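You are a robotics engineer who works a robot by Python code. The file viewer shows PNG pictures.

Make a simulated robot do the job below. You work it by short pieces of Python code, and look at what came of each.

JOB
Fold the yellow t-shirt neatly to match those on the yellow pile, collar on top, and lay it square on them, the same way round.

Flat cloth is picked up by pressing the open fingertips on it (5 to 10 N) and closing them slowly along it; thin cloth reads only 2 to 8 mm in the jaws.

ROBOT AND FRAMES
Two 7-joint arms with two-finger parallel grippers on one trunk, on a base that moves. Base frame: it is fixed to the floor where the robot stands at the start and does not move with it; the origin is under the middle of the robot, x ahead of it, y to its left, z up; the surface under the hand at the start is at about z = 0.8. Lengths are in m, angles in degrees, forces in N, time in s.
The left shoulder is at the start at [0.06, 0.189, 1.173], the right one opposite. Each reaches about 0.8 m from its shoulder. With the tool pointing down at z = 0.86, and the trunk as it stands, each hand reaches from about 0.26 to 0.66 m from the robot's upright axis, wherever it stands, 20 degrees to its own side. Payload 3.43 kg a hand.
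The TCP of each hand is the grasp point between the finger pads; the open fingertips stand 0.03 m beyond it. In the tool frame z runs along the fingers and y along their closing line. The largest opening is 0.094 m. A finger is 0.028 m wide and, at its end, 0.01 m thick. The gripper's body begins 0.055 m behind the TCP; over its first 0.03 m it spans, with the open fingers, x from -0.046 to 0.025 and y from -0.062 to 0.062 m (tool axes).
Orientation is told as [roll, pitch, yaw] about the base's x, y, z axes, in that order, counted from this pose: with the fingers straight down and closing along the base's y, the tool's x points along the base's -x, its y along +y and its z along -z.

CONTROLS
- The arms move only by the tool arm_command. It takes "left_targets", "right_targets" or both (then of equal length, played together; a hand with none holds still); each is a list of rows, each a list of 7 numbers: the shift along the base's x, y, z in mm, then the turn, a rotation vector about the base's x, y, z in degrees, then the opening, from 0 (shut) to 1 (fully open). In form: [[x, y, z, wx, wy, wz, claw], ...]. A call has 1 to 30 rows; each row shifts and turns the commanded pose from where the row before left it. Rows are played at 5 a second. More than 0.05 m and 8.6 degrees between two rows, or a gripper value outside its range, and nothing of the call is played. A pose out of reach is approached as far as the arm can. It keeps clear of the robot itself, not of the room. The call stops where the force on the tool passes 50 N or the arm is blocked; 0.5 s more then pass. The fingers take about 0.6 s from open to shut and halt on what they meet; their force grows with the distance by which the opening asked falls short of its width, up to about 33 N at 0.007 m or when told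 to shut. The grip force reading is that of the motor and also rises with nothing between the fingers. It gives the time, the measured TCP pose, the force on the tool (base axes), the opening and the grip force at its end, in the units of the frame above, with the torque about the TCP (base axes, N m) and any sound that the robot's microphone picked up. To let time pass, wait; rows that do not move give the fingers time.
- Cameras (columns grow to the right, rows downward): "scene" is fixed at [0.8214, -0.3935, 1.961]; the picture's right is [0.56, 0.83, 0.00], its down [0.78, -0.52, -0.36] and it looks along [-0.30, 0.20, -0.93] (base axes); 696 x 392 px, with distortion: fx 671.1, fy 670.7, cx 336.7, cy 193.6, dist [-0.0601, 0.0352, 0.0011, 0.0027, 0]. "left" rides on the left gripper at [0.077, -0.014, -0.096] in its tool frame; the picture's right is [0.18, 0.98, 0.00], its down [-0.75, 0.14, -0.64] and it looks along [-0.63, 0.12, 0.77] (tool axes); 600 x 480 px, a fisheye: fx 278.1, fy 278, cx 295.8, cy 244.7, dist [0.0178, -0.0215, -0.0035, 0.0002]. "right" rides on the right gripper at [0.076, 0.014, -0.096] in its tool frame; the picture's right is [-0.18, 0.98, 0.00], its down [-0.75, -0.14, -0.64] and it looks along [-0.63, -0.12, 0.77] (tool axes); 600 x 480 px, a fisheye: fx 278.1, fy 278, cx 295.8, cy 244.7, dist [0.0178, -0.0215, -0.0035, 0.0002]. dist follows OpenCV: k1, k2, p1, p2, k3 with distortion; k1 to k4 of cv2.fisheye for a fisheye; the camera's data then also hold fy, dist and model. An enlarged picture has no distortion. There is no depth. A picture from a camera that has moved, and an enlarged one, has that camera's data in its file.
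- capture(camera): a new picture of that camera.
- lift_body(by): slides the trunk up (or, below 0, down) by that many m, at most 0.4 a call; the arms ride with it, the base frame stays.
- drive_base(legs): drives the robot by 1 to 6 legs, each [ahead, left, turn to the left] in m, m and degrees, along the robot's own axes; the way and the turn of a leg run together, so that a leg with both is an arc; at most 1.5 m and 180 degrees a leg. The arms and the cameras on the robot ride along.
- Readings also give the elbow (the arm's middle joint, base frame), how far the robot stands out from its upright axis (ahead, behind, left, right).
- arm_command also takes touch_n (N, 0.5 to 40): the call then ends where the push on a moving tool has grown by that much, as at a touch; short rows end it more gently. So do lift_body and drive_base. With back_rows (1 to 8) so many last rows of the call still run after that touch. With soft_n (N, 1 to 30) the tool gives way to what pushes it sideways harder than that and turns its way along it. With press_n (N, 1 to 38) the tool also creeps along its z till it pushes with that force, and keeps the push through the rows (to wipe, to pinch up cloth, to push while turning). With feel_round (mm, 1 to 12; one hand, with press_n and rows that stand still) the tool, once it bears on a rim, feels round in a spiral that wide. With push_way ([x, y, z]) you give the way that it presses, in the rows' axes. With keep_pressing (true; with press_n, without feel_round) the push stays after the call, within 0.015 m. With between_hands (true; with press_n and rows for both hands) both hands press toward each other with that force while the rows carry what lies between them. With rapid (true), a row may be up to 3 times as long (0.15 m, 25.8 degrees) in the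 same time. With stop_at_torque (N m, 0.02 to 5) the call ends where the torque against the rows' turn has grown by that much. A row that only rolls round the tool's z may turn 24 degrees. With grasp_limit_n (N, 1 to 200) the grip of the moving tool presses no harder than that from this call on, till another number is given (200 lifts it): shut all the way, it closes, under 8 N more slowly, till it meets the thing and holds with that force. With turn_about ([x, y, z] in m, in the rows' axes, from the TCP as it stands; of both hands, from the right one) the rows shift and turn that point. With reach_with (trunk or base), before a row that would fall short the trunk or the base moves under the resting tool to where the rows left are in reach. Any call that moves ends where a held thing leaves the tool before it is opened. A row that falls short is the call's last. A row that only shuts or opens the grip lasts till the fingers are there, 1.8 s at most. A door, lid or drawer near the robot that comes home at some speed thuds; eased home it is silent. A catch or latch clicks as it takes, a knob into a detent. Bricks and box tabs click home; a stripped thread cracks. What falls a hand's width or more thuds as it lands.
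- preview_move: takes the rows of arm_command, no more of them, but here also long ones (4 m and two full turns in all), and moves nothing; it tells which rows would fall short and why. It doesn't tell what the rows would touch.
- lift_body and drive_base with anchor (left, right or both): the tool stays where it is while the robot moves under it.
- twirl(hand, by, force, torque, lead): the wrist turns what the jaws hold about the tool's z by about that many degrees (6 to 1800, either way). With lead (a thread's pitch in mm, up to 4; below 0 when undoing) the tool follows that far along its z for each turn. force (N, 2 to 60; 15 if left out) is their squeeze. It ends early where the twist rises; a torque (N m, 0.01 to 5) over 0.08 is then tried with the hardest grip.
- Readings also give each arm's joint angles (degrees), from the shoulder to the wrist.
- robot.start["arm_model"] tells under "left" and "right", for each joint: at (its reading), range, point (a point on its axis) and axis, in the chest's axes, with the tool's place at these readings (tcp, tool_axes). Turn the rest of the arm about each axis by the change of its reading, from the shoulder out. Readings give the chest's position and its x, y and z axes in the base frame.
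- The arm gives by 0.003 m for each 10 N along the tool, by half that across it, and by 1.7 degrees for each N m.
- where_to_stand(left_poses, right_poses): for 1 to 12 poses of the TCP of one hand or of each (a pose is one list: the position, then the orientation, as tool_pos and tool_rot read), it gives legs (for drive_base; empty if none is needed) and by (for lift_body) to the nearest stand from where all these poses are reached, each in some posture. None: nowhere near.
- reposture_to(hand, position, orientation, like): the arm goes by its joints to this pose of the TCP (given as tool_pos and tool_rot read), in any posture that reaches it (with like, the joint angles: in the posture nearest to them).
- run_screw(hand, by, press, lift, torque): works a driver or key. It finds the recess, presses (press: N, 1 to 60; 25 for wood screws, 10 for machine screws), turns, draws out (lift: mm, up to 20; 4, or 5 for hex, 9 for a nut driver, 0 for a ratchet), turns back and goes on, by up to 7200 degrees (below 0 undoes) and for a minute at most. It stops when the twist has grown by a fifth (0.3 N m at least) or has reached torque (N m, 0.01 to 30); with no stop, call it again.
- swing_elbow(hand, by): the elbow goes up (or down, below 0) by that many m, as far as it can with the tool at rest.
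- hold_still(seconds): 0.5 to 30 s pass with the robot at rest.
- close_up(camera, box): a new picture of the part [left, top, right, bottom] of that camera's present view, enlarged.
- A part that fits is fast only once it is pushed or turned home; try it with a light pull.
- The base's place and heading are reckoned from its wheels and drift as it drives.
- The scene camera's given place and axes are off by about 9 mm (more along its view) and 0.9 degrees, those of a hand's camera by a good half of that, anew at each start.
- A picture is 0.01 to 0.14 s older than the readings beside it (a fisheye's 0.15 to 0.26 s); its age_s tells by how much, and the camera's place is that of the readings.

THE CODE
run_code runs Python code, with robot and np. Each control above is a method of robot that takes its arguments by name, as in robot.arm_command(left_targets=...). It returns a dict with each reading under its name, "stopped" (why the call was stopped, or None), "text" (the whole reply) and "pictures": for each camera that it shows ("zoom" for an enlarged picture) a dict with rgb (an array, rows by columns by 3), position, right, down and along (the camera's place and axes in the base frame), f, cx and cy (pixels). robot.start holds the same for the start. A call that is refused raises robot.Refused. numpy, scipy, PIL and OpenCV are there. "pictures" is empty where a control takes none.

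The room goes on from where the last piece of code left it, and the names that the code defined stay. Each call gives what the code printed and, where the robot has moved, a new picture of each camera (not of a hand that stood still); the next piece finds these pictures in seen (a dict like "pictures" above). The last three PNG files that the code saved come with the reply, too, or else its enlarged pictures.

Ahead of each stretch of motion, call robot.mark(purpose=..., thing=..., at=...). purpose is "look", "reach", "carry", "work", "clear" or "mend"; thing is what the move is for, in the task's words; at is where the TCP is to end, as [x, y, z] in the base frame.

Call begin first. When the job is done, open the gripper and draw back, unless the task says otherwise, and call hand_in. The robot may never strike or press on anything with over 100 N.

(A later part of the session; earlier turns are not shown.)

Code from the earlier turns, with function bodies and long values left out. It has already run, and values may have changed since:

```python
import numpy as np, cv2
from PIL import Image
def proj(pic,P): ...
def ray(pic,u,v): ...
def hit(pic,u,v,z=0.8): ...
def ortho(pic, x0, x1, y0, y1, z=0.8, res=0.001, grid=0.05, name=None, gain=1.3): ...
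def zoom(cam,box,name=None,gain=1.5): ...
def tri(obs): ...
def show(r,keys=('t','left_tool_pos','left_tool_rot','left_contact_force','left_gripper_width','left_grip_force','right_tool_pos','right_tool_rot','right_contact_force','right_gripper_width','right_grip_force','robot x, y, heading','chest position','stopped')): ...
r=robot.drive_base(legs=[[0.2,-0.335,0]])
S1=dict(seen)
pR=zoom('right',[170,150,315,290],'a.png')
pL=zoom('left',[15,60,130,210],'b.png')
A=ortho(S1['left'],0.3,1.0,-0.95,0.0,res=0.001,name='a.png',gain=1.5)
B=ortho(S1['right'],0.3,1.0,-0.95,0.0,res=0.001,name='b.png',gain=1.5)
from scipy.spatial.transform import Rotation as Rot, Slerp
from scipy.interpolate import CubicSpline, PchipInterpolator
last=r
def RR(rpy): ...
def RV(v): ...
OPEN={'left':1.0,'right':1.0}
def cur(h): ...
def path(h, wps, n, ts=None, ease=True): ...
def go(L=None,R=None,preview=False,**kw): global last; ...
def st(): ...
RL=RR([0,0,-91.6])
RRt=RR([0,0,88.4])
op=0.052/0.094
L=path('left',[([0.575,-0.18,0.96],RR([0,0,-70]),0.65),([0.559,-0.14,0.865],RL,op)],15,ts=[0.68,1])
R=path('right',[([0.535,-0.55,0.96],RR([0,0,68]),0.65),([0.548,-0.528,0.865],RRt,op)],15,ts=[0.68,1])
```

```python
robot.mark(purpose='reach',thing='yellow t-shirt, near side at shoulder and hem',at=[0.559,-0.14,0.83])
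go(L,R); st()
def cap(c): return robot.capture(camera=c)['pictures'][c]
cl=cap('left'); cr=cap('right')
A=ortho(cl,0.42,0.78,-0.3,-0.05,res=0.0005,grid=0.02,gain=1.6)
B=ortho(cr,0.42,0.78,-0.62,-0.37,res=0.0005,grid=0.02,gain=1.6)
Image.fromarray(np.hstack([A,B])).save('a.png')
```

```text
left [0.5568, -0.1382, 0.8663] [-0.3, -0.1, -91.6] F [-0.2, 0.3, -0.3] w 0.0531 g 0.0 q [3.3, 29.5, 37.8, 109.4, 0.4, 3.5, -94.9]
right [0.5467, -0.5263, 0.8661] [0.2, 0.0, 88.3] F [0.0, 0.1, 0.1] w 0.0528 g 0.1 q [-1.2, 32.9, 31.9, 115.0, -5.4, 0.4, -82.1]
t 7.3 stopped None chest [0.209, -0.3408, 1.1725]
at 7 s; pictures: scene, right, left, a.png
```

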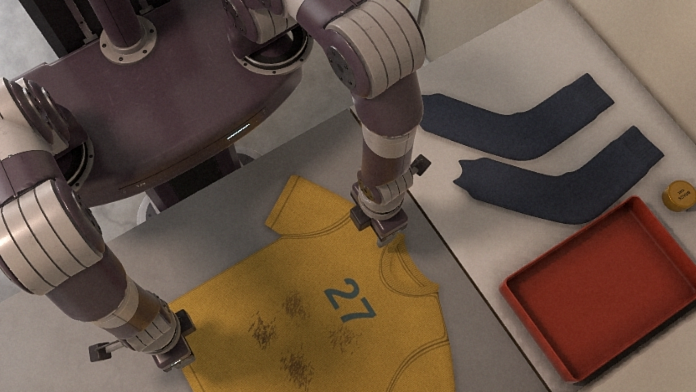

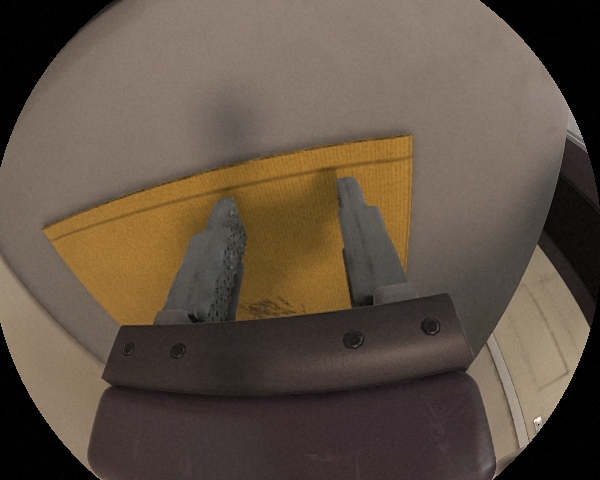

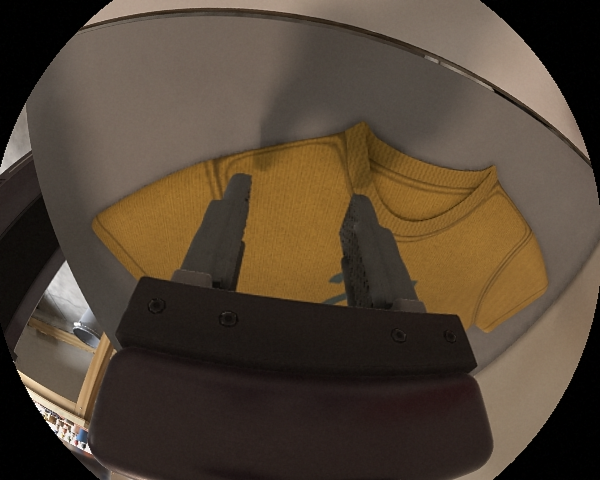

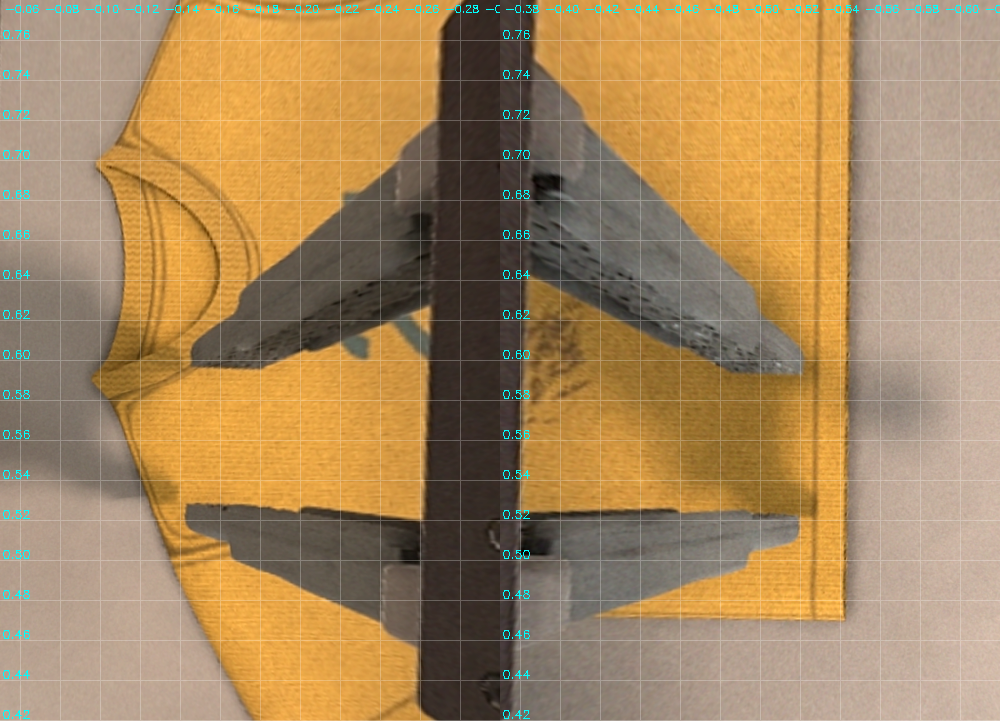

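```python
print(hit(cr,43,230),hit(cr,412,135))
rows=[[0,0,-16,0,0,0,op],[0,0,-10,0,0,0,op]]+[[0,0,0,0,0,0,op]]*7
go(rows,rows,press_n=7); st(); print(last['text'][-400:])
```

```text
[ 0.80602837 -0.54378313  0.8       ] [ 0.46978908 -0.54167828  0.8       ]
left [0.5572, -0.1385, 0.8321] [0.3, 0.0, -91.7] F [0.1, 0.4, 5.9] w 0.0499 g 0.5 q [3.2, 35.1, 40.6, 104.5, 0.0, -0.6, -94.5]
right [0.5465, -0.5267, 0.831] [-0.1, 0.0, 88.4] F [-1.7, -0.6, 6.7] w 0.0519 g 0.1 q [-1.2, 34.8, 41.1, 105.8, 0.0, -1.8, -87.6]
t 9.4 stopped None chest [0.208, -0.341, 1.1727]
191, -0.5272, 1.3081]
left joints allow a turn about the tool's z of: [240.0, -360.0]
right joints allow a turn about the tool's z of: [360.0, -240.0]
trunk travel left (down, up): [-0.745, 0.245]
robot x, y, heading: [0.2085, -0.34, -0.3]
stands out: [0.4, 0.23, 0.31, 0.29]
chest position: [0.208, -0.341, 1.1727]
chest axes: [[1.0, -0.0076, -0.0008], [0.0076, 1.0, -0.0001], [0.0008, 0.0001, 1.0]]
at 9 s; pictures: scene, right, left
```

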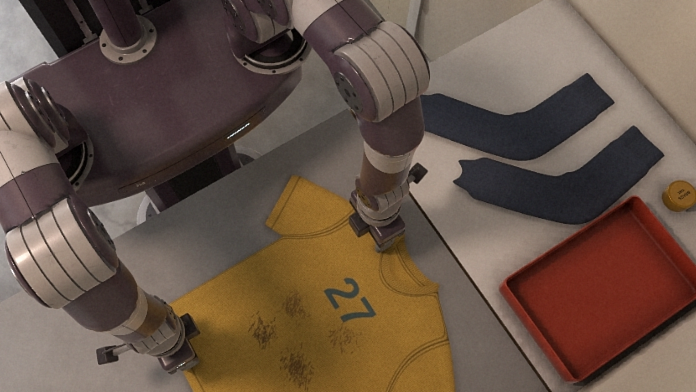

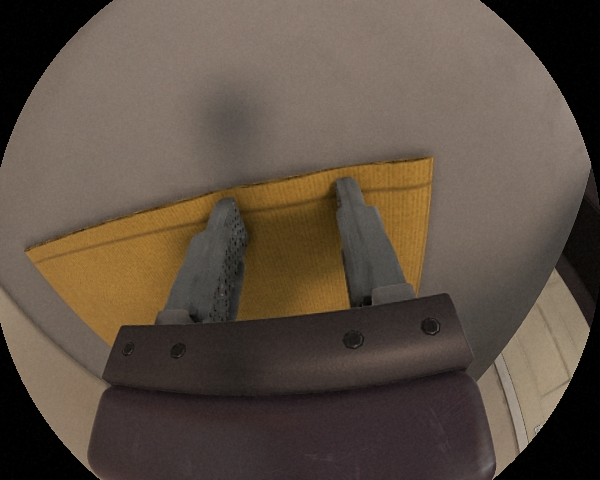

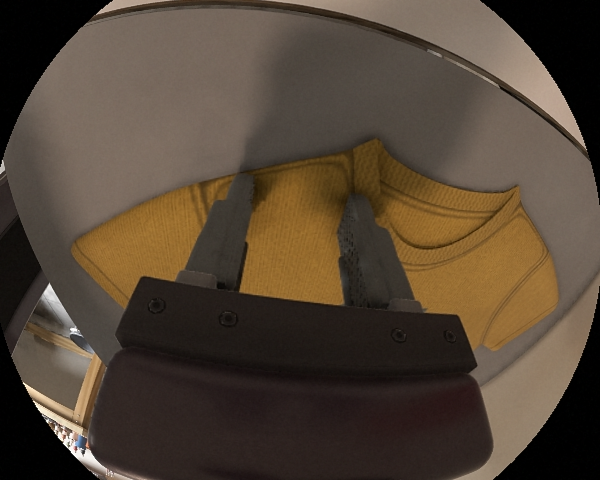

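```python
robot.mark(purpose='work',thing='yellow t-shirt, pinch the near fold line',at=[0.557,-0.139,0.832])
rows=[[0,0,0,0,0,0,float(c)] for c in np.linspace(op,0,10)[1:]]+[[0,0,0,0,0,0,0]]
go(rows,rows,press_n=7); st()
zoom('left',[200,100,400,260],'a.png',2.0); zoom('right',[190,110,390,270],'b.png',2.0)
```

```text
left [0.5571, -0.1384, 0.8323] [-0.2, -0.2, -91.7] F [0.1, -1.2, 6.4] w 0.0058 g 5.7 q [3.5, 39.9, 32.6, 109.6, -7.4, -2.0, -87.4]
right [0.5464, -0.5267, 0.8312] [-0.1, 0.0, 88.2] F [-0.1, -0.8, 5.9] w 0.0041 g 32.7 q [-1.3, 34.8, 41.1, 105.9, 0.9, -2.0, -88.3]
t 18.0 stopped None chest [0.2083, -0.3414, 1.1727]
at 18 s; pictures: scene, right, left, a.png, b.png
```

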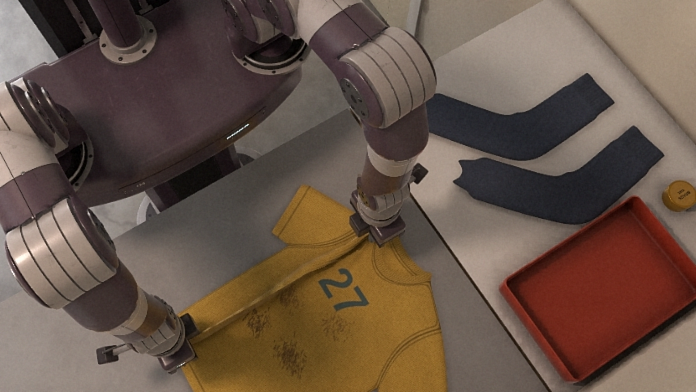

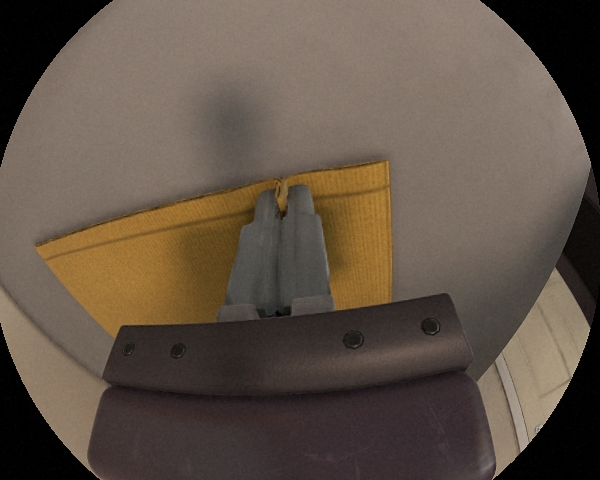

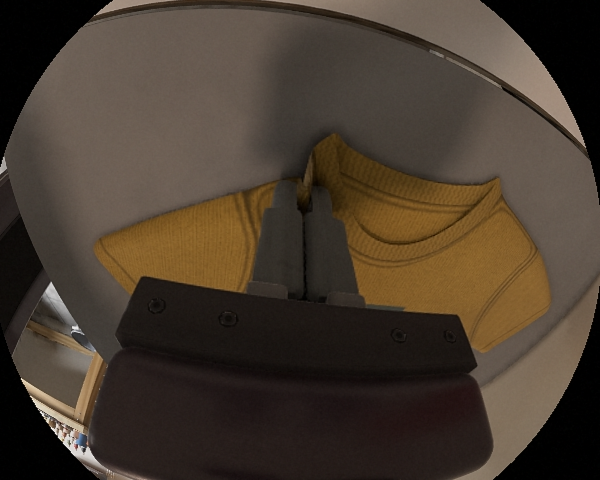

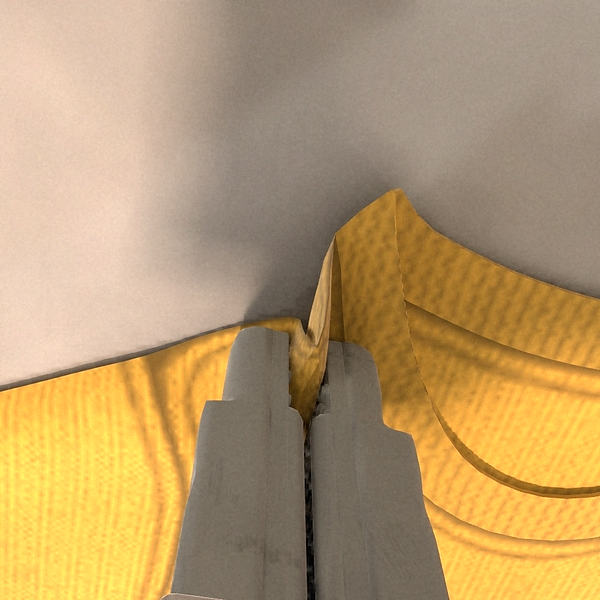

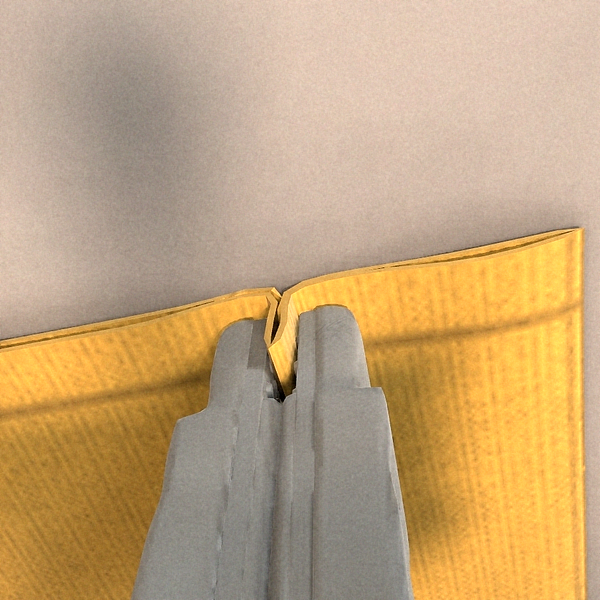

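```python
robot.mark(purpose='work',thing='yellow t-shirt, tuck the near side under',at=[0.667,-0.139,0.992])
pl,_=cur('left'); pr,_=cur('right')
def both(wps,n,ts=None,baseL=None,baseR=None,claw=None):
    # wps: (dx,dy,dz,spread,tilt about y)
    L=path('left',[(baseL+[w[0],w[1]+w[3],w[2]],RV([0,w[4],0])*RL,claw) for w in wps],n,ts)
    R=path('right',[(baseR+[w[0],w[1]-w[3],w[2]],RV([0,w[4],0])*RRt,claw) for w in wps],n,ts)
    return L,R
L,R=both([(0.012,0,0.05,0.002,0),(0.05,-0.001,0.112,0.003,0),(0.11,-0.003,0.162,0.003,0)],14,baseL=pl,baseR=pr)
z0=[[0,0,0,0,0,0,0]]
go(z0+L,z0+R); st()
```

```text
left [0.6681, -0.139, 0.992] [-0.1, 0.0, -91.7] F [-0.2, -1.2, -0.3] w 0.0055 g 5.5 q [2.4, 27.6, 19.0, 98.1, 0.1, 35.2, -93.8]
right [0.6569, -0.5326, 0.9912] [0.1, 0.0, 88.6] F [-0.3, 1.0, -0.3] w 0.0041 g 33.3 q [-0.1, 27.1, 18.2, 100.8, 0.1, 33.8, -89.0]
t 21.5 stopped None chest [0.2095, -0.3411, 1.1741]
at 21 s; pictures: scene, right, left
```

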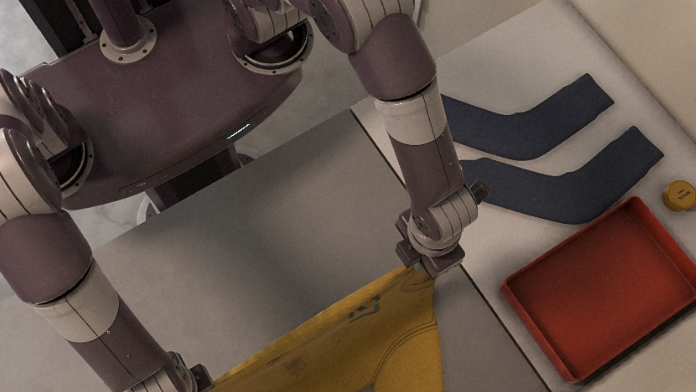

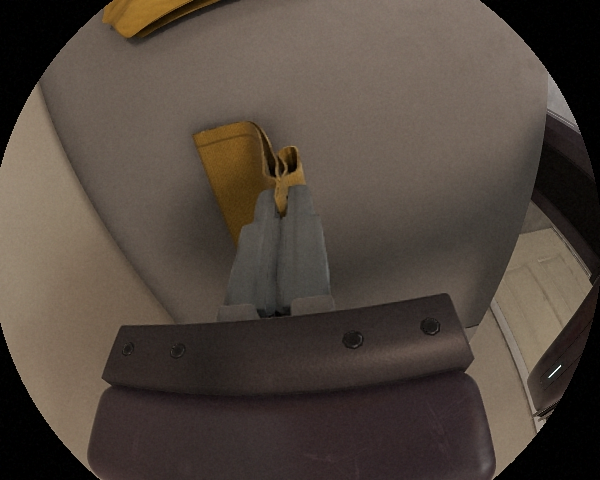

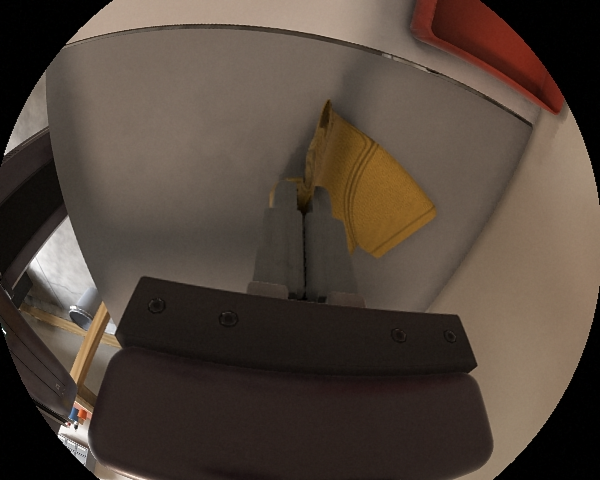

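```python
zoom('left',[230,80,410,260],'a.png',2.0); zoom('right',[190,100,350,260],'b.png',2.0); zoom('scene',[200,230,480,392],'c.png',1.8)
print(last['text'])
```

```text
t: 21.5
left_tool_pos: [0.6681, -0.139, 0.992]
left_tool_rot: [-0.1, 0.0, -91.7]
left_contact_force: [-0.2, -1.2, -0.3]
left_wrist_torque: [-0.02, -0.02, -0.02]
left_gripper_width: 0.0055
left_grip_force: 5.5
left_joint angles: [2.4, 27.6, 19.0, 98.1, 0.1, 35.2, -93.8]
left_elbow: [0.481, -0.1451, 1.3993]
right_tool_pos: [0.6569, -0.5326, 0.9912]
right_tool_rot: [0.1, 0.0, 88.6]
right_contact_force: [-0.3, 1.0, -0.3]
right_wrist_torque: [0.05, -0.03, -0.01]
right_gripper_width: 0.0041
right_grip_force: 33.3
right_joint angles: [-0.1, 27.1, 18.2, 100.8, 0.1, 33.8, -89.0]
right_elbow: [0.4751, -0.5309, 1.4032]
left joints allow a turn about the tool's z of: [70.0, -260.0]
right joints allow a turn about the tool's z of: [260.0, -80.0]
trunk travel left (down, up): [-0.745, 0.245]
robot x, y, heading: [0.2085, -0.34, -0.3]
stands out: [0.51, 0.23, 0.31, 0.29]
chest position: [0.2095, -0.3411, 1.1741]
chest axes: [[1.0, -0.0076, -0.0022], [0.0076, 1.0, 0.0], [0.0022, 0.0, 1.0]]
at 22 s; pictures: a.png, b.png, c.png
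```

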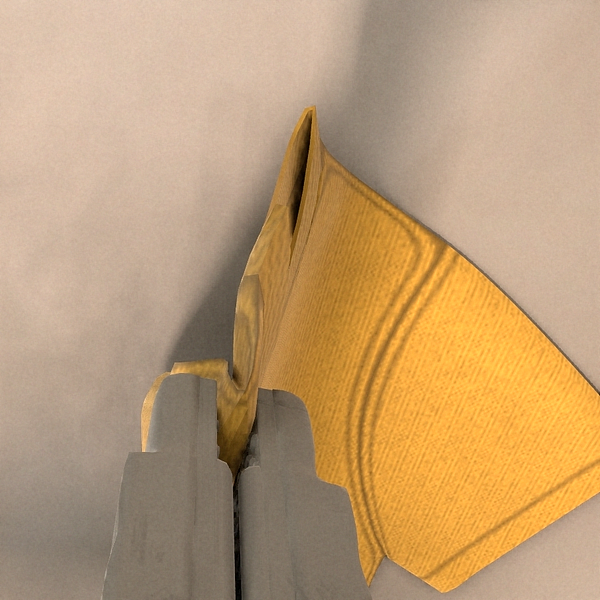

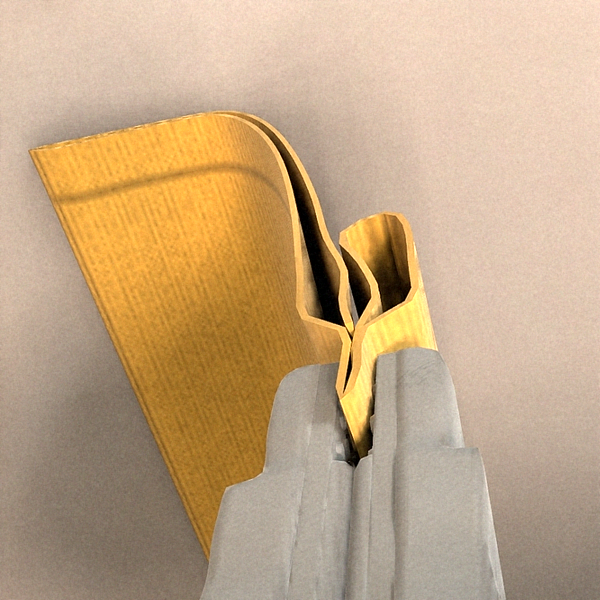

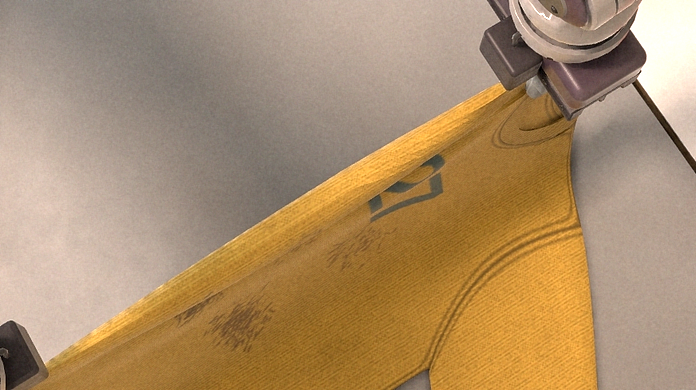

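```python
print('far hem corner',hit(seen['right'],193,134),'far sleeve tip',hit(seen['left'],437,211))
L,R=both([(0.085,-0.002,0.146,0.003,-3),(0.010,0,0.073,0.003,-11),(-0.042,0.001,0.023,0.003,-18),(-0.072,0.002,0.008,0.003,-20)],18,baseL=pl,baseR=pr)
pv=robot.preview_move(left_targets=L,right_targets=R)['text']; print(pv)
if 'every row is in reach' in pv:
    robot.mark(purpose='work',thing='yellow t-shirt, tuck the near side under',at=[0.485,-0.134,0.84])
    go(L,R); st()
```

```text
far hem corner [ 0.76853577 -0.55104903  0.8       ] far sleeve tip [ 0.87155474 -0.21422344  0.8       ]
left hand would fall short: row 13, 14, 15, 16, 17, 18 (row 13: joint 2, 3 at its end (1 is at the shoulder); short by 0.013 m and 1.0 degrees; another posture of the arm reaches the last pose; with reach_with the robot looks for a place from which the rows are in reach)
at 22 s; pictures: scene
```

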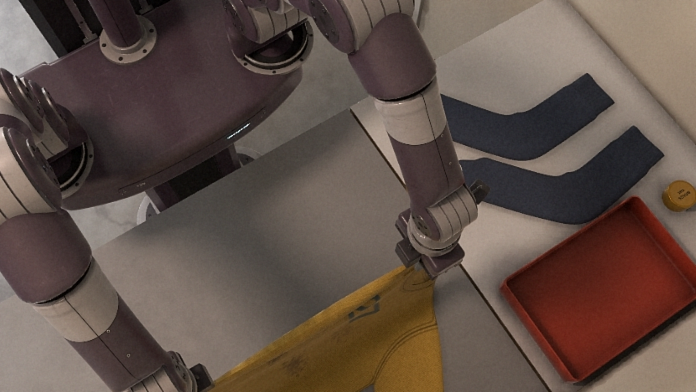

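```python
for tilt,xe in ((-15,-0.06),(-10,-0.062),(-10,-0.05),(-5,-0.06),(0,-0.06)):
    L,R=both([(0.087,-0.002,0.146,0.003,tilt*.15),(0.016,0,0.073,0.003,tilt*.55),(xe+0.027,0.001,0.023,0.003,tilt*.9),(xe,0.002,0.008,0.003,tilt)],18,baseL=pl,baseR=pr)
    print(tilt,xe,robot.preview_move(left_targets=L,right_targets=R)['text'])
```

```text
-15 -0.06 left hand would fall short: row 14, 15, 16, 17, 18 (row 14: joint 3 at its end (1 is at the shoulder); short by 0.004 m and 0.0 degrees; another posture of the arm reaches the last pose; with reach_with the robot looks for a place from which the rows are in reach)
-10 -0.062 left hand would fall short: row 16, 17, 18 (row 16: joint 3 at its end (1 is at the shoulder); short by 0.006 m and 0.0 degrees; another posture of the arm reaches the last pose; with reach_with the robot looks for a place from which the rows are in reach)
-10 -0.05 left hand would fall short: row 17 (row 17: joint 3 at its end (1 is at the shoulder); short by 0.007 m and 0.0 degrees; another posture of the arm reaches the last pose; with reach_with the robot looks for a place from which the rows are in reach)
-5 -0.06 every row is in reach
0 -0.06 every row is in reach
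at 22 s; pictures: scene
```

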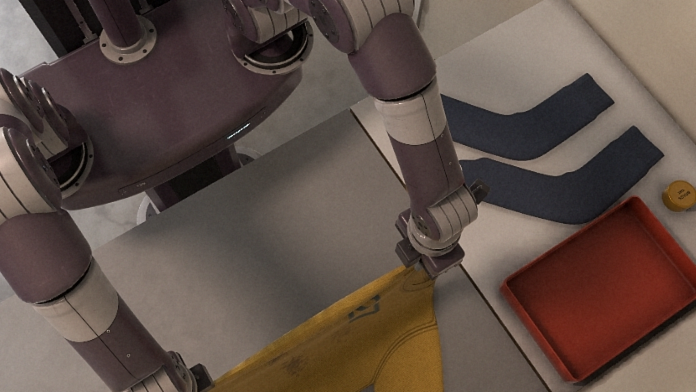

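```python
tilt,xe=-5,-0.058
L,R=both([(0.087,-0.002,0.146,0.003,tilt*.15),(0.016,0,0.073,0.003,tilt*.55),(xe+0.027,0.001,0.023,0.003,tilt*.9),(xe,0.002,0.009,0.003,tilt)],18,baseL=pl,baseR=pr)
robot.mark(purpose='work',thing='yellow t-shirt, tuck the near side under',at=[0.499,-0.134,0.841])
go(L,R); st()
zoom('left',[200,100,400,260],'a.png',2.0); zoom('right',[170,110,370,270],'b.png',2.0); zoom('scene',[130,170,480,392],'c.png',1.6)
```

```text
left [0.4984, -0.1335, 0.8411] [5.1, 0.2, -91.6] F [-0.8, -1.4, -0.2] w 0.0055 g 5.2 q [5.5, 2.1, 78.3, 97.9, -6.2, -3.5, -90.4]
right [0.4885, -0.5278, 0.8399] [-5.0, -0.4, 88.6] F [-0.2, 0.9, 0.7] w 0.0041 g 32.4 q [-0.9, 30.5, 42.3, 122.7, -0.6, -20.7, -87.6]
t 26.8 stopped None chest [0.2091, -0.3409, 1.164]
at 27 s; pictures: scene, right, left, a.png, b.png, c.png
```

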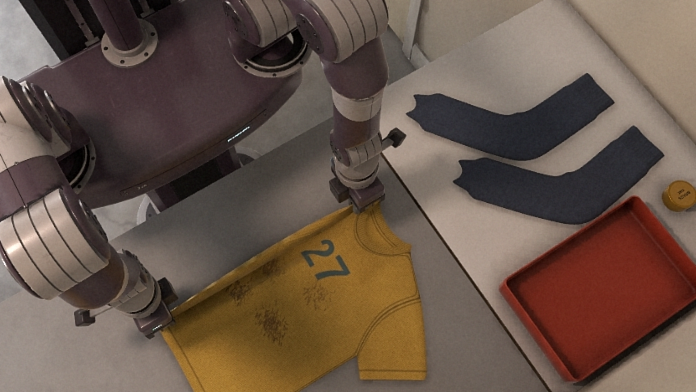

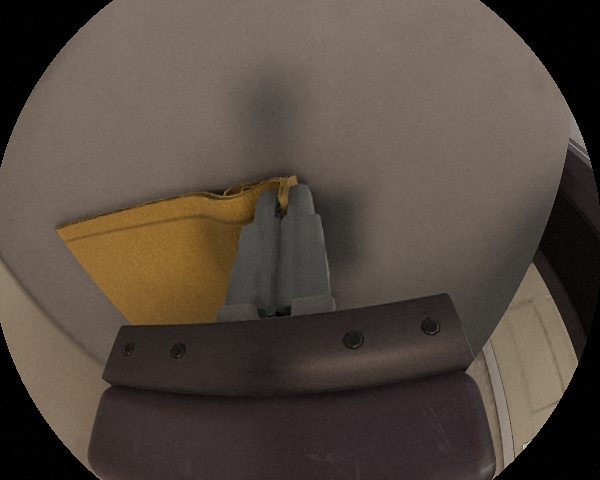

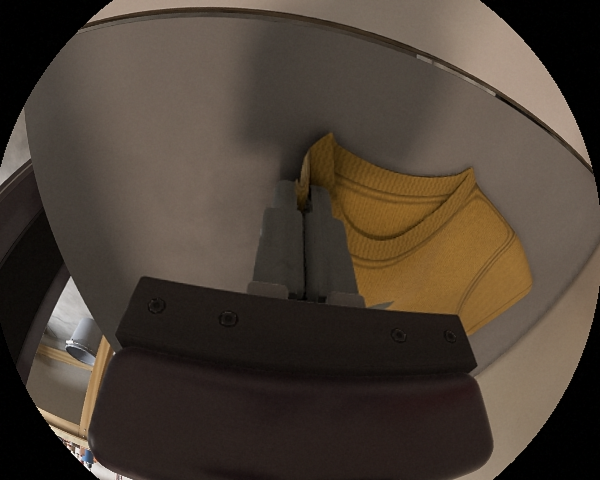

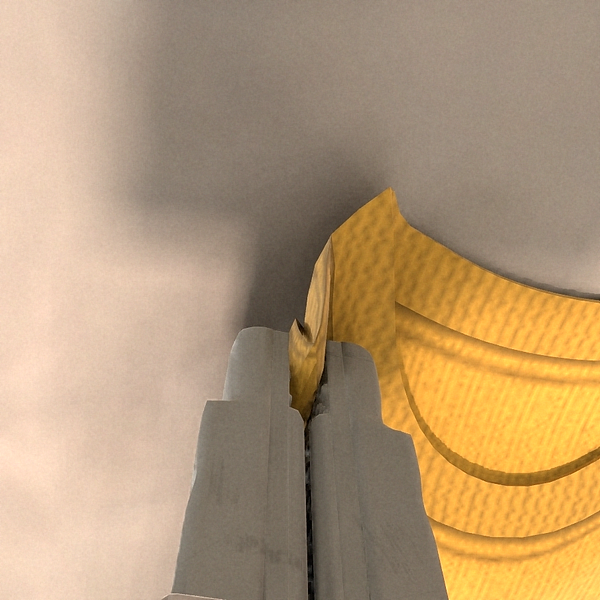

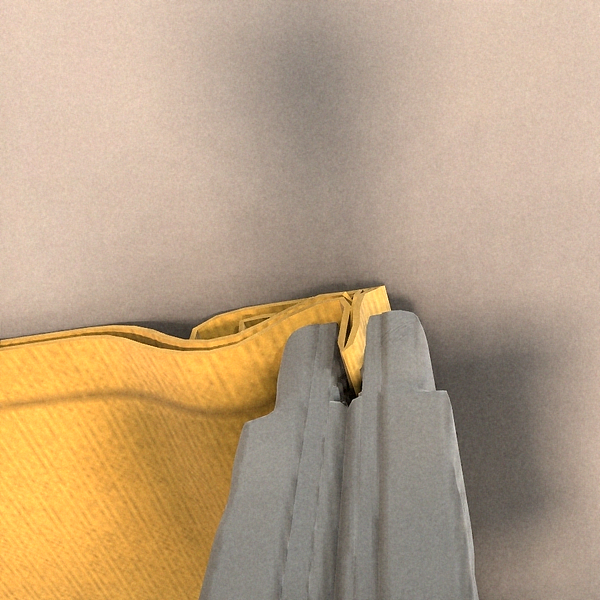

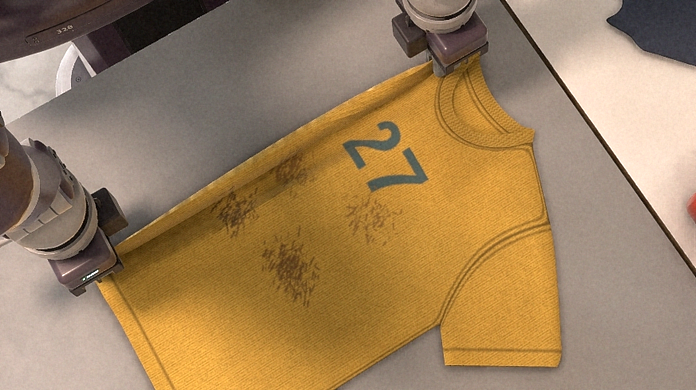

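```python
print('far collar tip',hit(seen['left'],472,168,0.803),'far hem',hit(seen['right'],57,230,0.802))
ct=hit(seen['left'],472,168,0.803); fh=hit(seen['right'],57,230,0.802)
xl=ct[0]-0.055+0.088; xr=fh[0]-0.080
print(xl,xr)
a,_=cur('left'); b,_=cur('right')
L=path('left',[(a+[-0.022,0,0.002],RL,op),(a+[-0.026,0,0.03],RL,op),([a[0]+0.05,-0.136,0.895],RL,op),([xl,-0.138,0.87],RL,op)],16,ts=[0.25,0.45,0.7,1],ease=False)
R=path('right',[(b+[-0.022,0,0.002],RRt,op),(b+[-0.026,0,0.03],RRt,op),([b[0]+0.05,-0.528,0.895],RRt,op),([xr,-0.528,0.87],RRt,op)],16,ts=[0.25,0.45,0.7,1],ease=False)
pv=robot.preview_move(left_targets=L,right_targets=R)['text']; print(pv)
if 'every row is in reach' in pv:
    robot.mark(purpose='clear',thing='yellow t-shirt, near fold',at=list(map(float,a+[-0.026,0,0.03])))
    go(L[:7],R[:7])
    robot.mark(purpose='reach',thing='yellow t-shirt, far side at shoulder and hem',at=[float(xl),-0.138,0.832])
    go(L[7:],R[7:]); st()
    cl=cap('left'); cr=cap('right'); cs=cap('scene')
    A=ortho(cl,0.42,0.86,-0.3,-0.05,res=0.0005,grid=0.02,gain=1.6,z=0.803)
    B=ortho(cr,0.42,0.86,-0.62,-0.37,res=0.0005,grid=0.02,gain=1.6,z=0.803)
    Image.fromarray(np.hstack([A,B])).save('a.png')
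    ortho(zoom('scene',[130,170,480,392]),0.4,0.86,-0.62,-0.05,res=0.0006,grid=0.02,gain=1.5,name='b.png',z=0.803)
```

```text
far collar tip [ 0.60967069 -0.09660158  0.803     ] far hem [ 0.71682708 -0.54034566  0.802     ]
0.6426706889469784 0.6368270816454679
every row is in reach
left [0.6429, -0.1379, 0.8698] [0.1, 0.0, -91.5] F [-0.4, 0.1, 0.0] w 0.0516 g 0.1 q [2.7, 32.7, 40.6, 87.1, 0.0, 19.4, -93.8]
right [0.637, -0.5276, 0.8693] [0.2, 0.3, 88.1] F [-0.1, -0.5, -0.2] w 0.0522 g 0.0 q [-1.0, 43.1, 20.6, 101.4, -1.0, 14.9, -86.6]
t 31.3 stopped None chest [0.2101, -0.341, 1.1729]
at 31 s; pictures: scene, right, left, a.png, b.png
```

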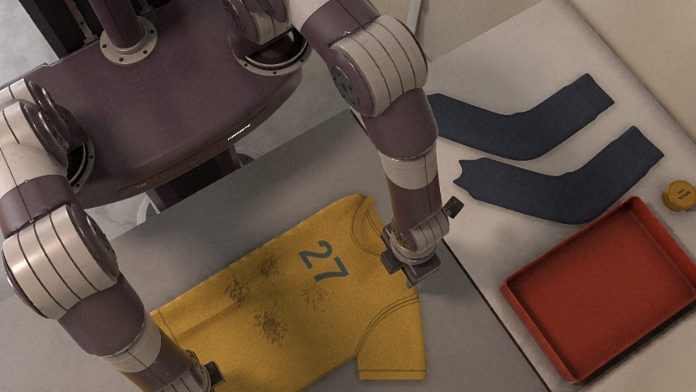

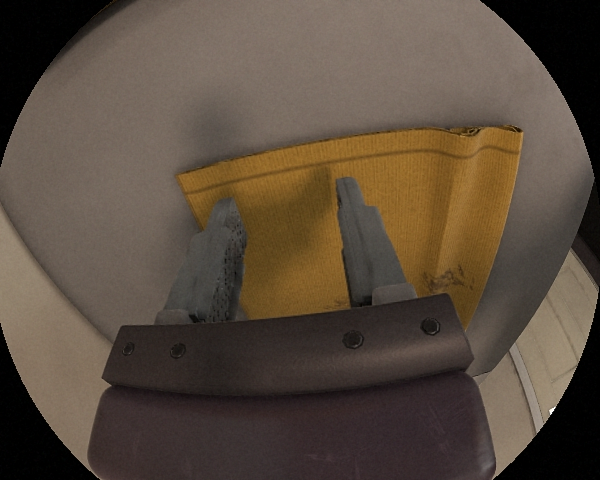

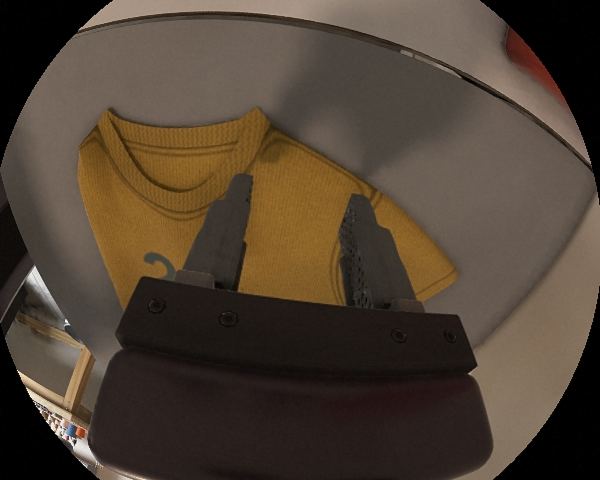

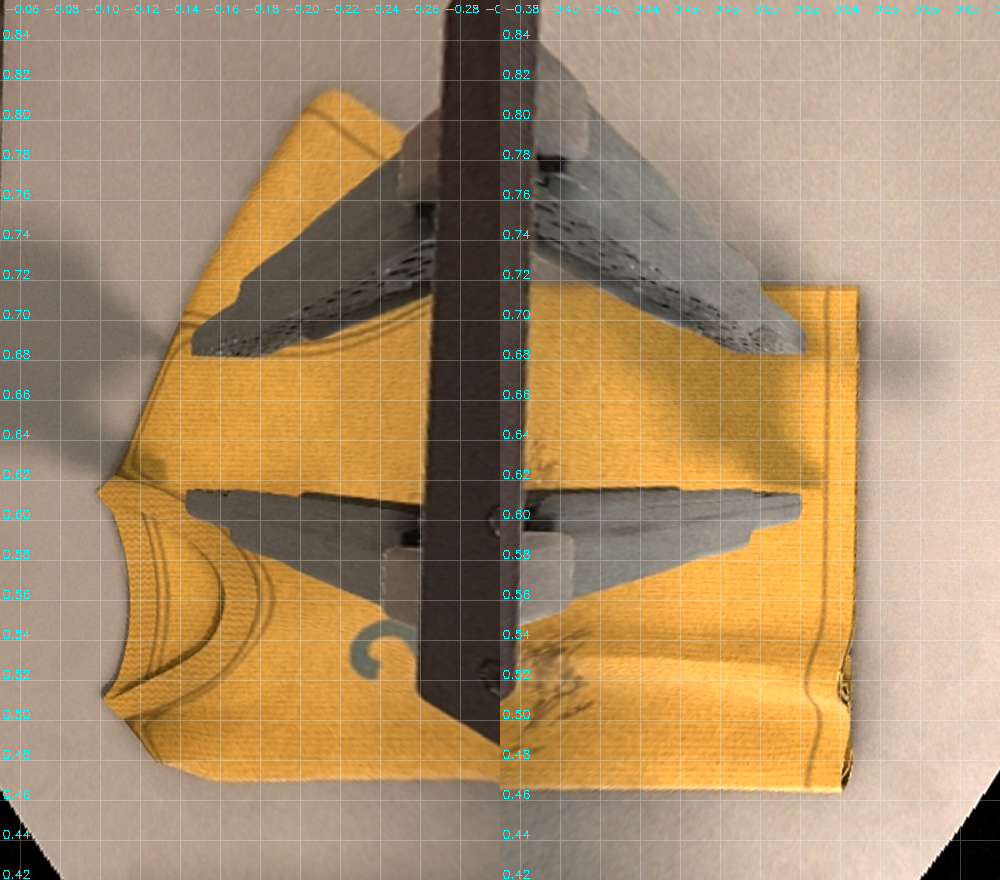

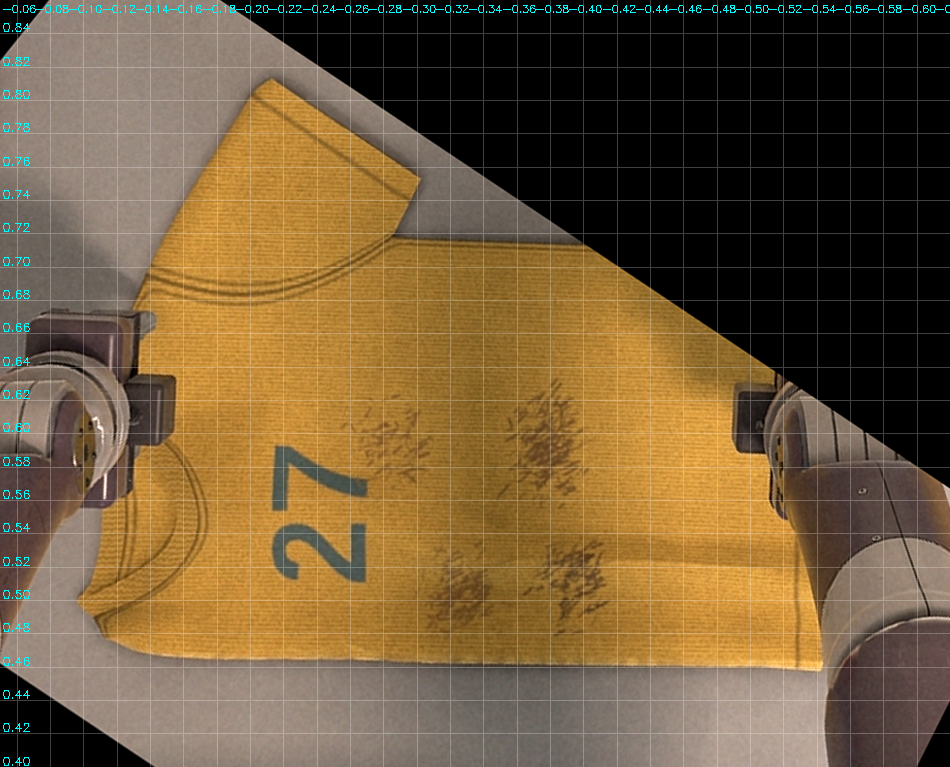

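```python
RL=RR([0,0,-90.8]); RRt=RR([0,0,89.2])
L=path('left',[([0.651,-0.142,0.848],RL,op),([0.651,-0.142,0.838],RL,op)],3,ts=[0.67,1],ease=False)+[[0,0,0,0,0,0,op]]*6
R=path('right',[([0.647,-0.530,0.848],RRt,op),([0.647,-0.530,0.837],RRt,op)],3,ts=[0.67,1],ease=False)+[[0,0,0,0,0,0,op]]*6
go(L[:2],R[:2]); go(L[2:],R[2:],press_n=7); st()
if min(last['left_contact_force'][2],last['right_contact_force'][2])>4:
    robot.mark(purpose='work',thing='yellow t-shirt, pinch the far fold line',at=[0.627,-0.142,0.832])
    ws=list(np.linspace(52,12,11)[1:])+[6,0]
    rows=[]; w0=52
    for w in ws:
        rows.append([-(w0-max(w,4))/2,0,0,0,0,0,float(w/94)]); w0=max(w,4)
    rows+=[[0,0,0,0,0,0,0]]*2
    go(rows,rows,press_n=7); st()
    zoom('left',[200,100,400,260],'a.png',2.0); zoom('right',[190,110,390,270],'b.png',2.0)
```

```text
left [0.6505, -0.1417, 0.832] [0.0, -0.1, -90.5] F [-0.1, -0.4, 6.6] w 0.0516 g 0.0 q [2.1, 40.5, 40.5, 81.2, 0.2, 17.8, -92.3]
right [0.6461, -0.5302, 0.8307] [-0.3, -0.1, 89.1] F [0.4, 0.7, 8.1] w 0.0522 g 0.0 q [-0.4, 50.3, 21.3, 95.5, 0.4, 12.6, -89.6]
t 33.7 stopped None chest [0.2084, -0.341, 1.1732]
left [0.6271, -0.1417, 0.8321] [0.4, -0.2, -90.4] F [2.3, -0.4, 7.1] w 0.0061 g 3.7 q [2.2, 37.0, 43.4, 85.9, 0.8, 13.3, -92.9]
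right [0.6238, -0.5301, 0.8309] [-0.5, -0.1, 89.4] F [2.2, 0.3, 6.8] w 0.0055 g 4.6 q [-0.4, 47.6, 23.7, 99.9, 0.8, 8.3, -90.2]
t 36.7 stopped None chest [0.2089, -0.3411, 1.1731]
at 37 s; pictures: scene, right, left, a.png, b.png
```

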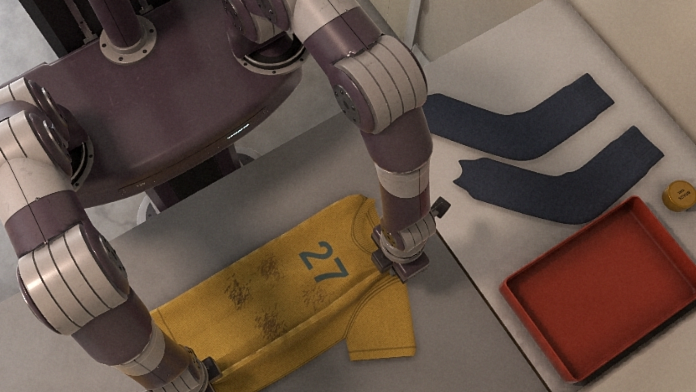

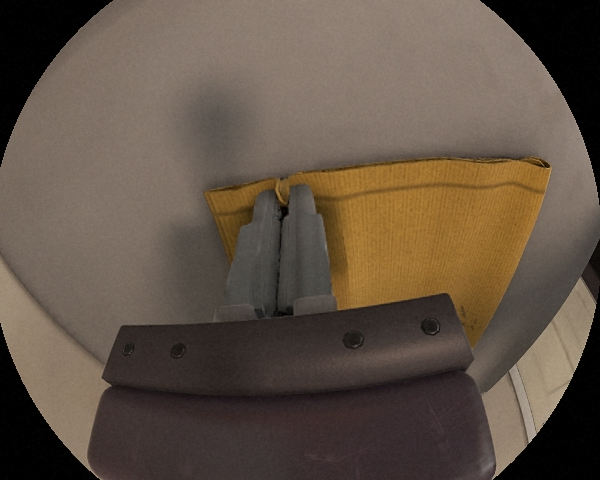

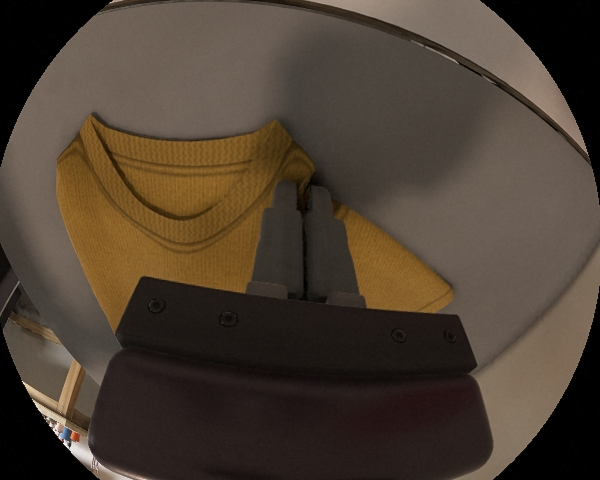

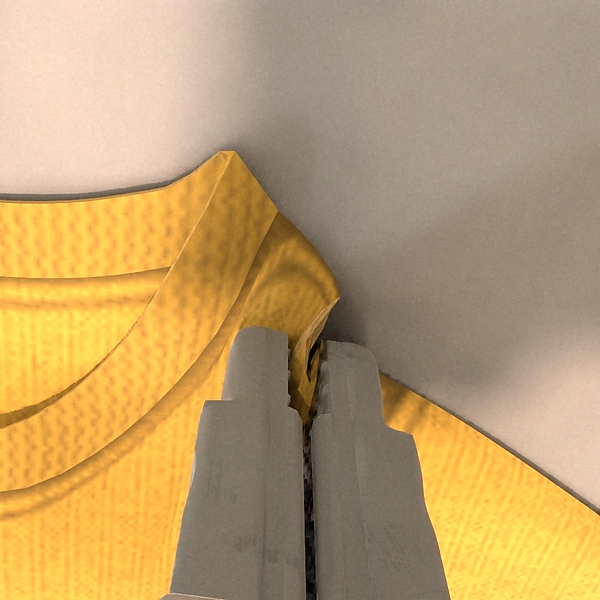

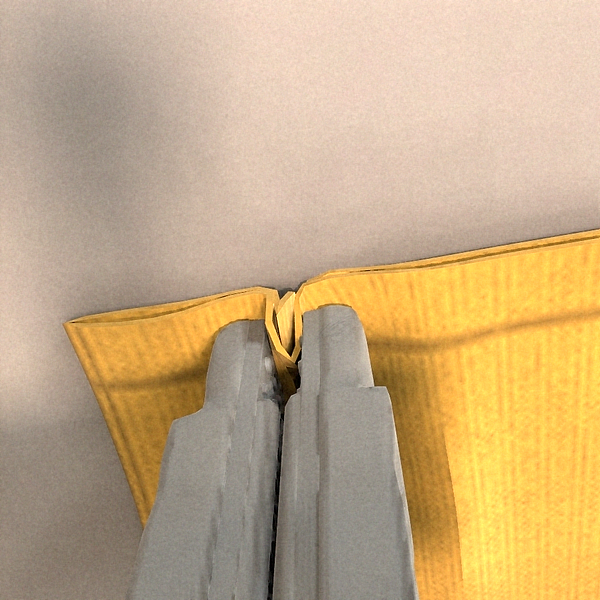

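```python
pl,_=cur('left'); pr,_=cur('right')
L,R=both([(-0.018,0,0.035,0.002,0),(-0.075,0.001,0.092,0.0025,0),(-0.155,0.002,0.158,0.0025,0)],15,baseL=pl,baseR=pr)
pv=robot.preview_move(left_targets=L,right_targets=R)['text']; print(pv)
if 'every row is in reach' in pv:
    robot.mark(purpose='work',thing='yellow t-shirt, tuck the far side under',at=[0.472,-0.137,0.99])
    go(L,R); st()
    zoom('left',[220,80,400,260],'a.png',2.0); zoom('right',[200,100,360,260],'b.png',2.0); zoom('scene',[130,150,430,350],'c.png',1.8)
```

```text
every row is in reach
left [0.4707, -0.1377, 0.9879] [-0.4, 0.2, -90.9] F [0.0, -1.3, -0.3] w 0.0038 g 33.0 q [4.4, -5.0, 37.5, 132.8, -1.0, 15.0, -93.9]
right [0.4672, -0.5307, 0.9868] [0.4, -0.1, 88.9] F [-0.2, 1.0, -0.5] w 0.0035 g 33.2 q [-0.2, 0.9, 29.9, 137.6, 0.5, 11.9, -89.6]
t 40.3 stopped None chest [0.2082, -0.3411, 1.1726]
at 41 s; pictures: scene, right, left, a.png, b.png, c.png
```

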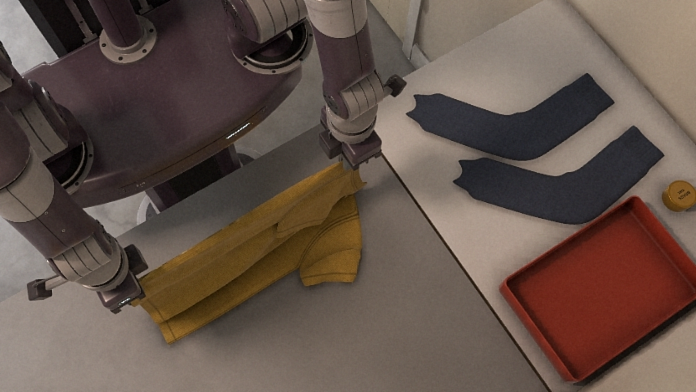

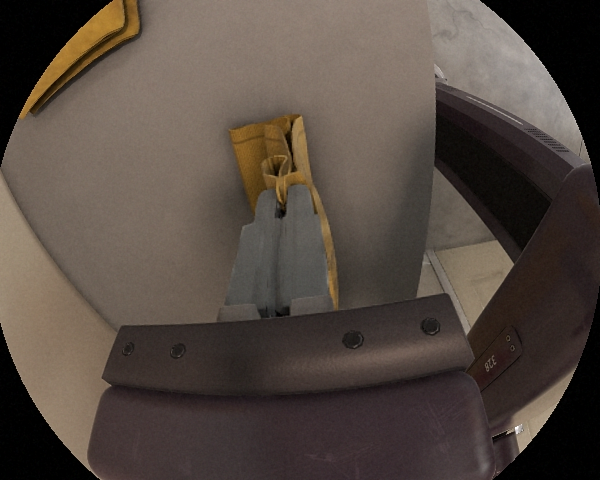

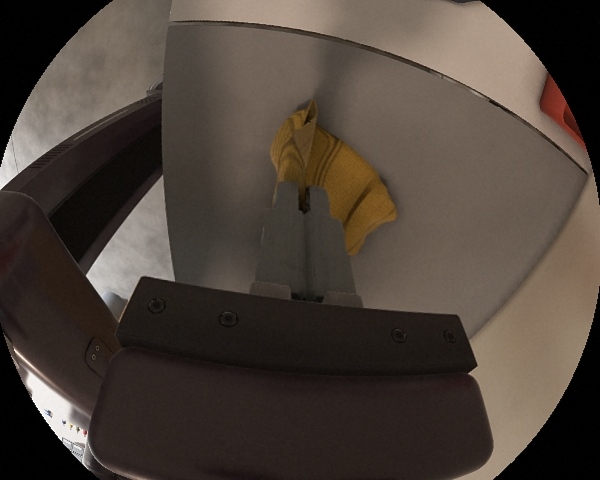

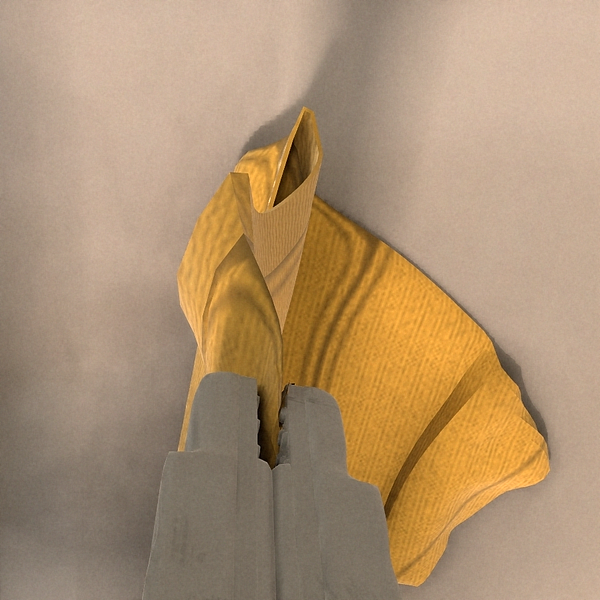

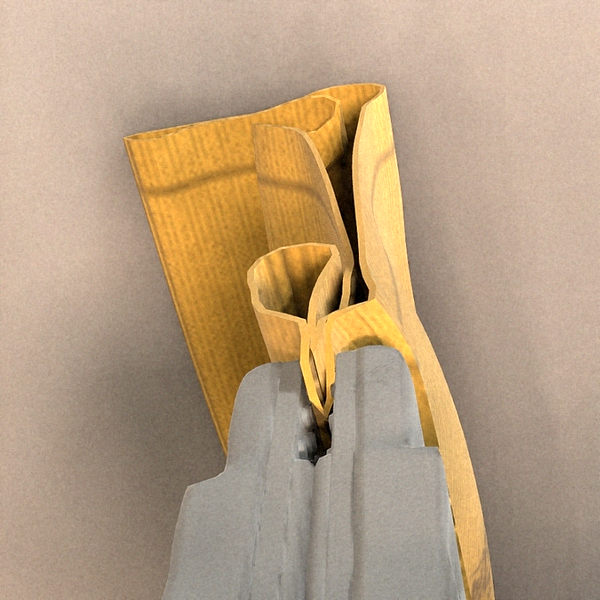

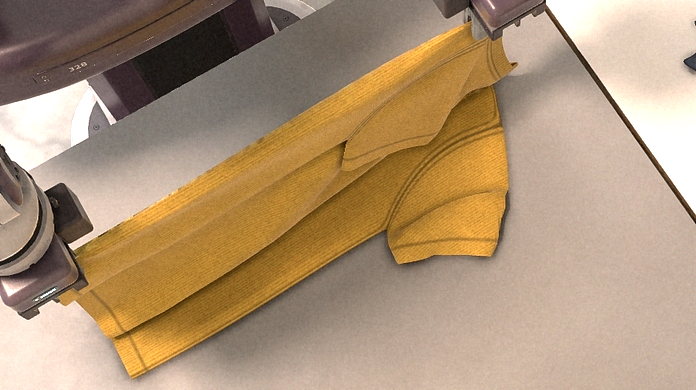

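```python
zs=zoom('scene',[130,150,430,350])
for uv in ((435,135),(345,170)):
    w=ray(zs,*uv); print([np.round(zs['position']+w*(x-zs['position'][0])/w[0],3) for x in (0.47,0.48,0.49)])
tilt=8
L,R=both([(-0.147,0.002,0.138,0.0025,0),(-0.078,0.001,0.078,0.0025,tilt*.5),(-0.022,0,0.028,0.0025,tilt*.9),(0.002,0,0.010,0.0025,tilt)],18,baseL=pl,baseR=pr)
pv=robot.preview_move(left_targets=L,right_targets=R)['text']; print(pv)
if 'every row is in reach' in pv:
    robot.mark(purpose='work',thing='yellow t-shirt, tuck the far side under',at=[0.629,-0.139,0.842])
    go(L,R); st()
    zoom('left',[40,80,360,300],'a.png',2.0); zoom('right',[220,90,570,270],'b.png',2.0); zoom('scene',[130,170,480,392],'c.png',1.6)
```

```text
[array([ 0.47 , -0.187,  0.755]), array([ 0.48 , -0.193,  0.79 ]), array([ 0.49 , -0.199,  0.824])]
[array([ 0.47 , -0.285,  0.816]), array([ 0.48 , -0.288,  0.849]), array([ 0.49 , -0.291,  0.881])]
every row is in reach
left [0.6299, -0.139, 0.8421] [-8.0, -0.4, -91.0] F [-0.2, -0.6, -0.2] w 0.0038 g 33.3 q [2.6, 42.9, 33.5, 85.4, -0.2, 26.0, -92.9]
right [0.6255, -0.5324, 0.84] [7.7, 0.1, 89.5] F [-0.4, 0.5, 0.1] w 0.0035 g 32.7 q [-0.1, 46.6, 26.4, 91.0, -0.3, 23.5, -89.6]
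t 45.3 stopped None chest [0.2097, -0.3409, 1.1726]
at 45 s; pictures: scene, right, left, a.png, b.png, c.png
```

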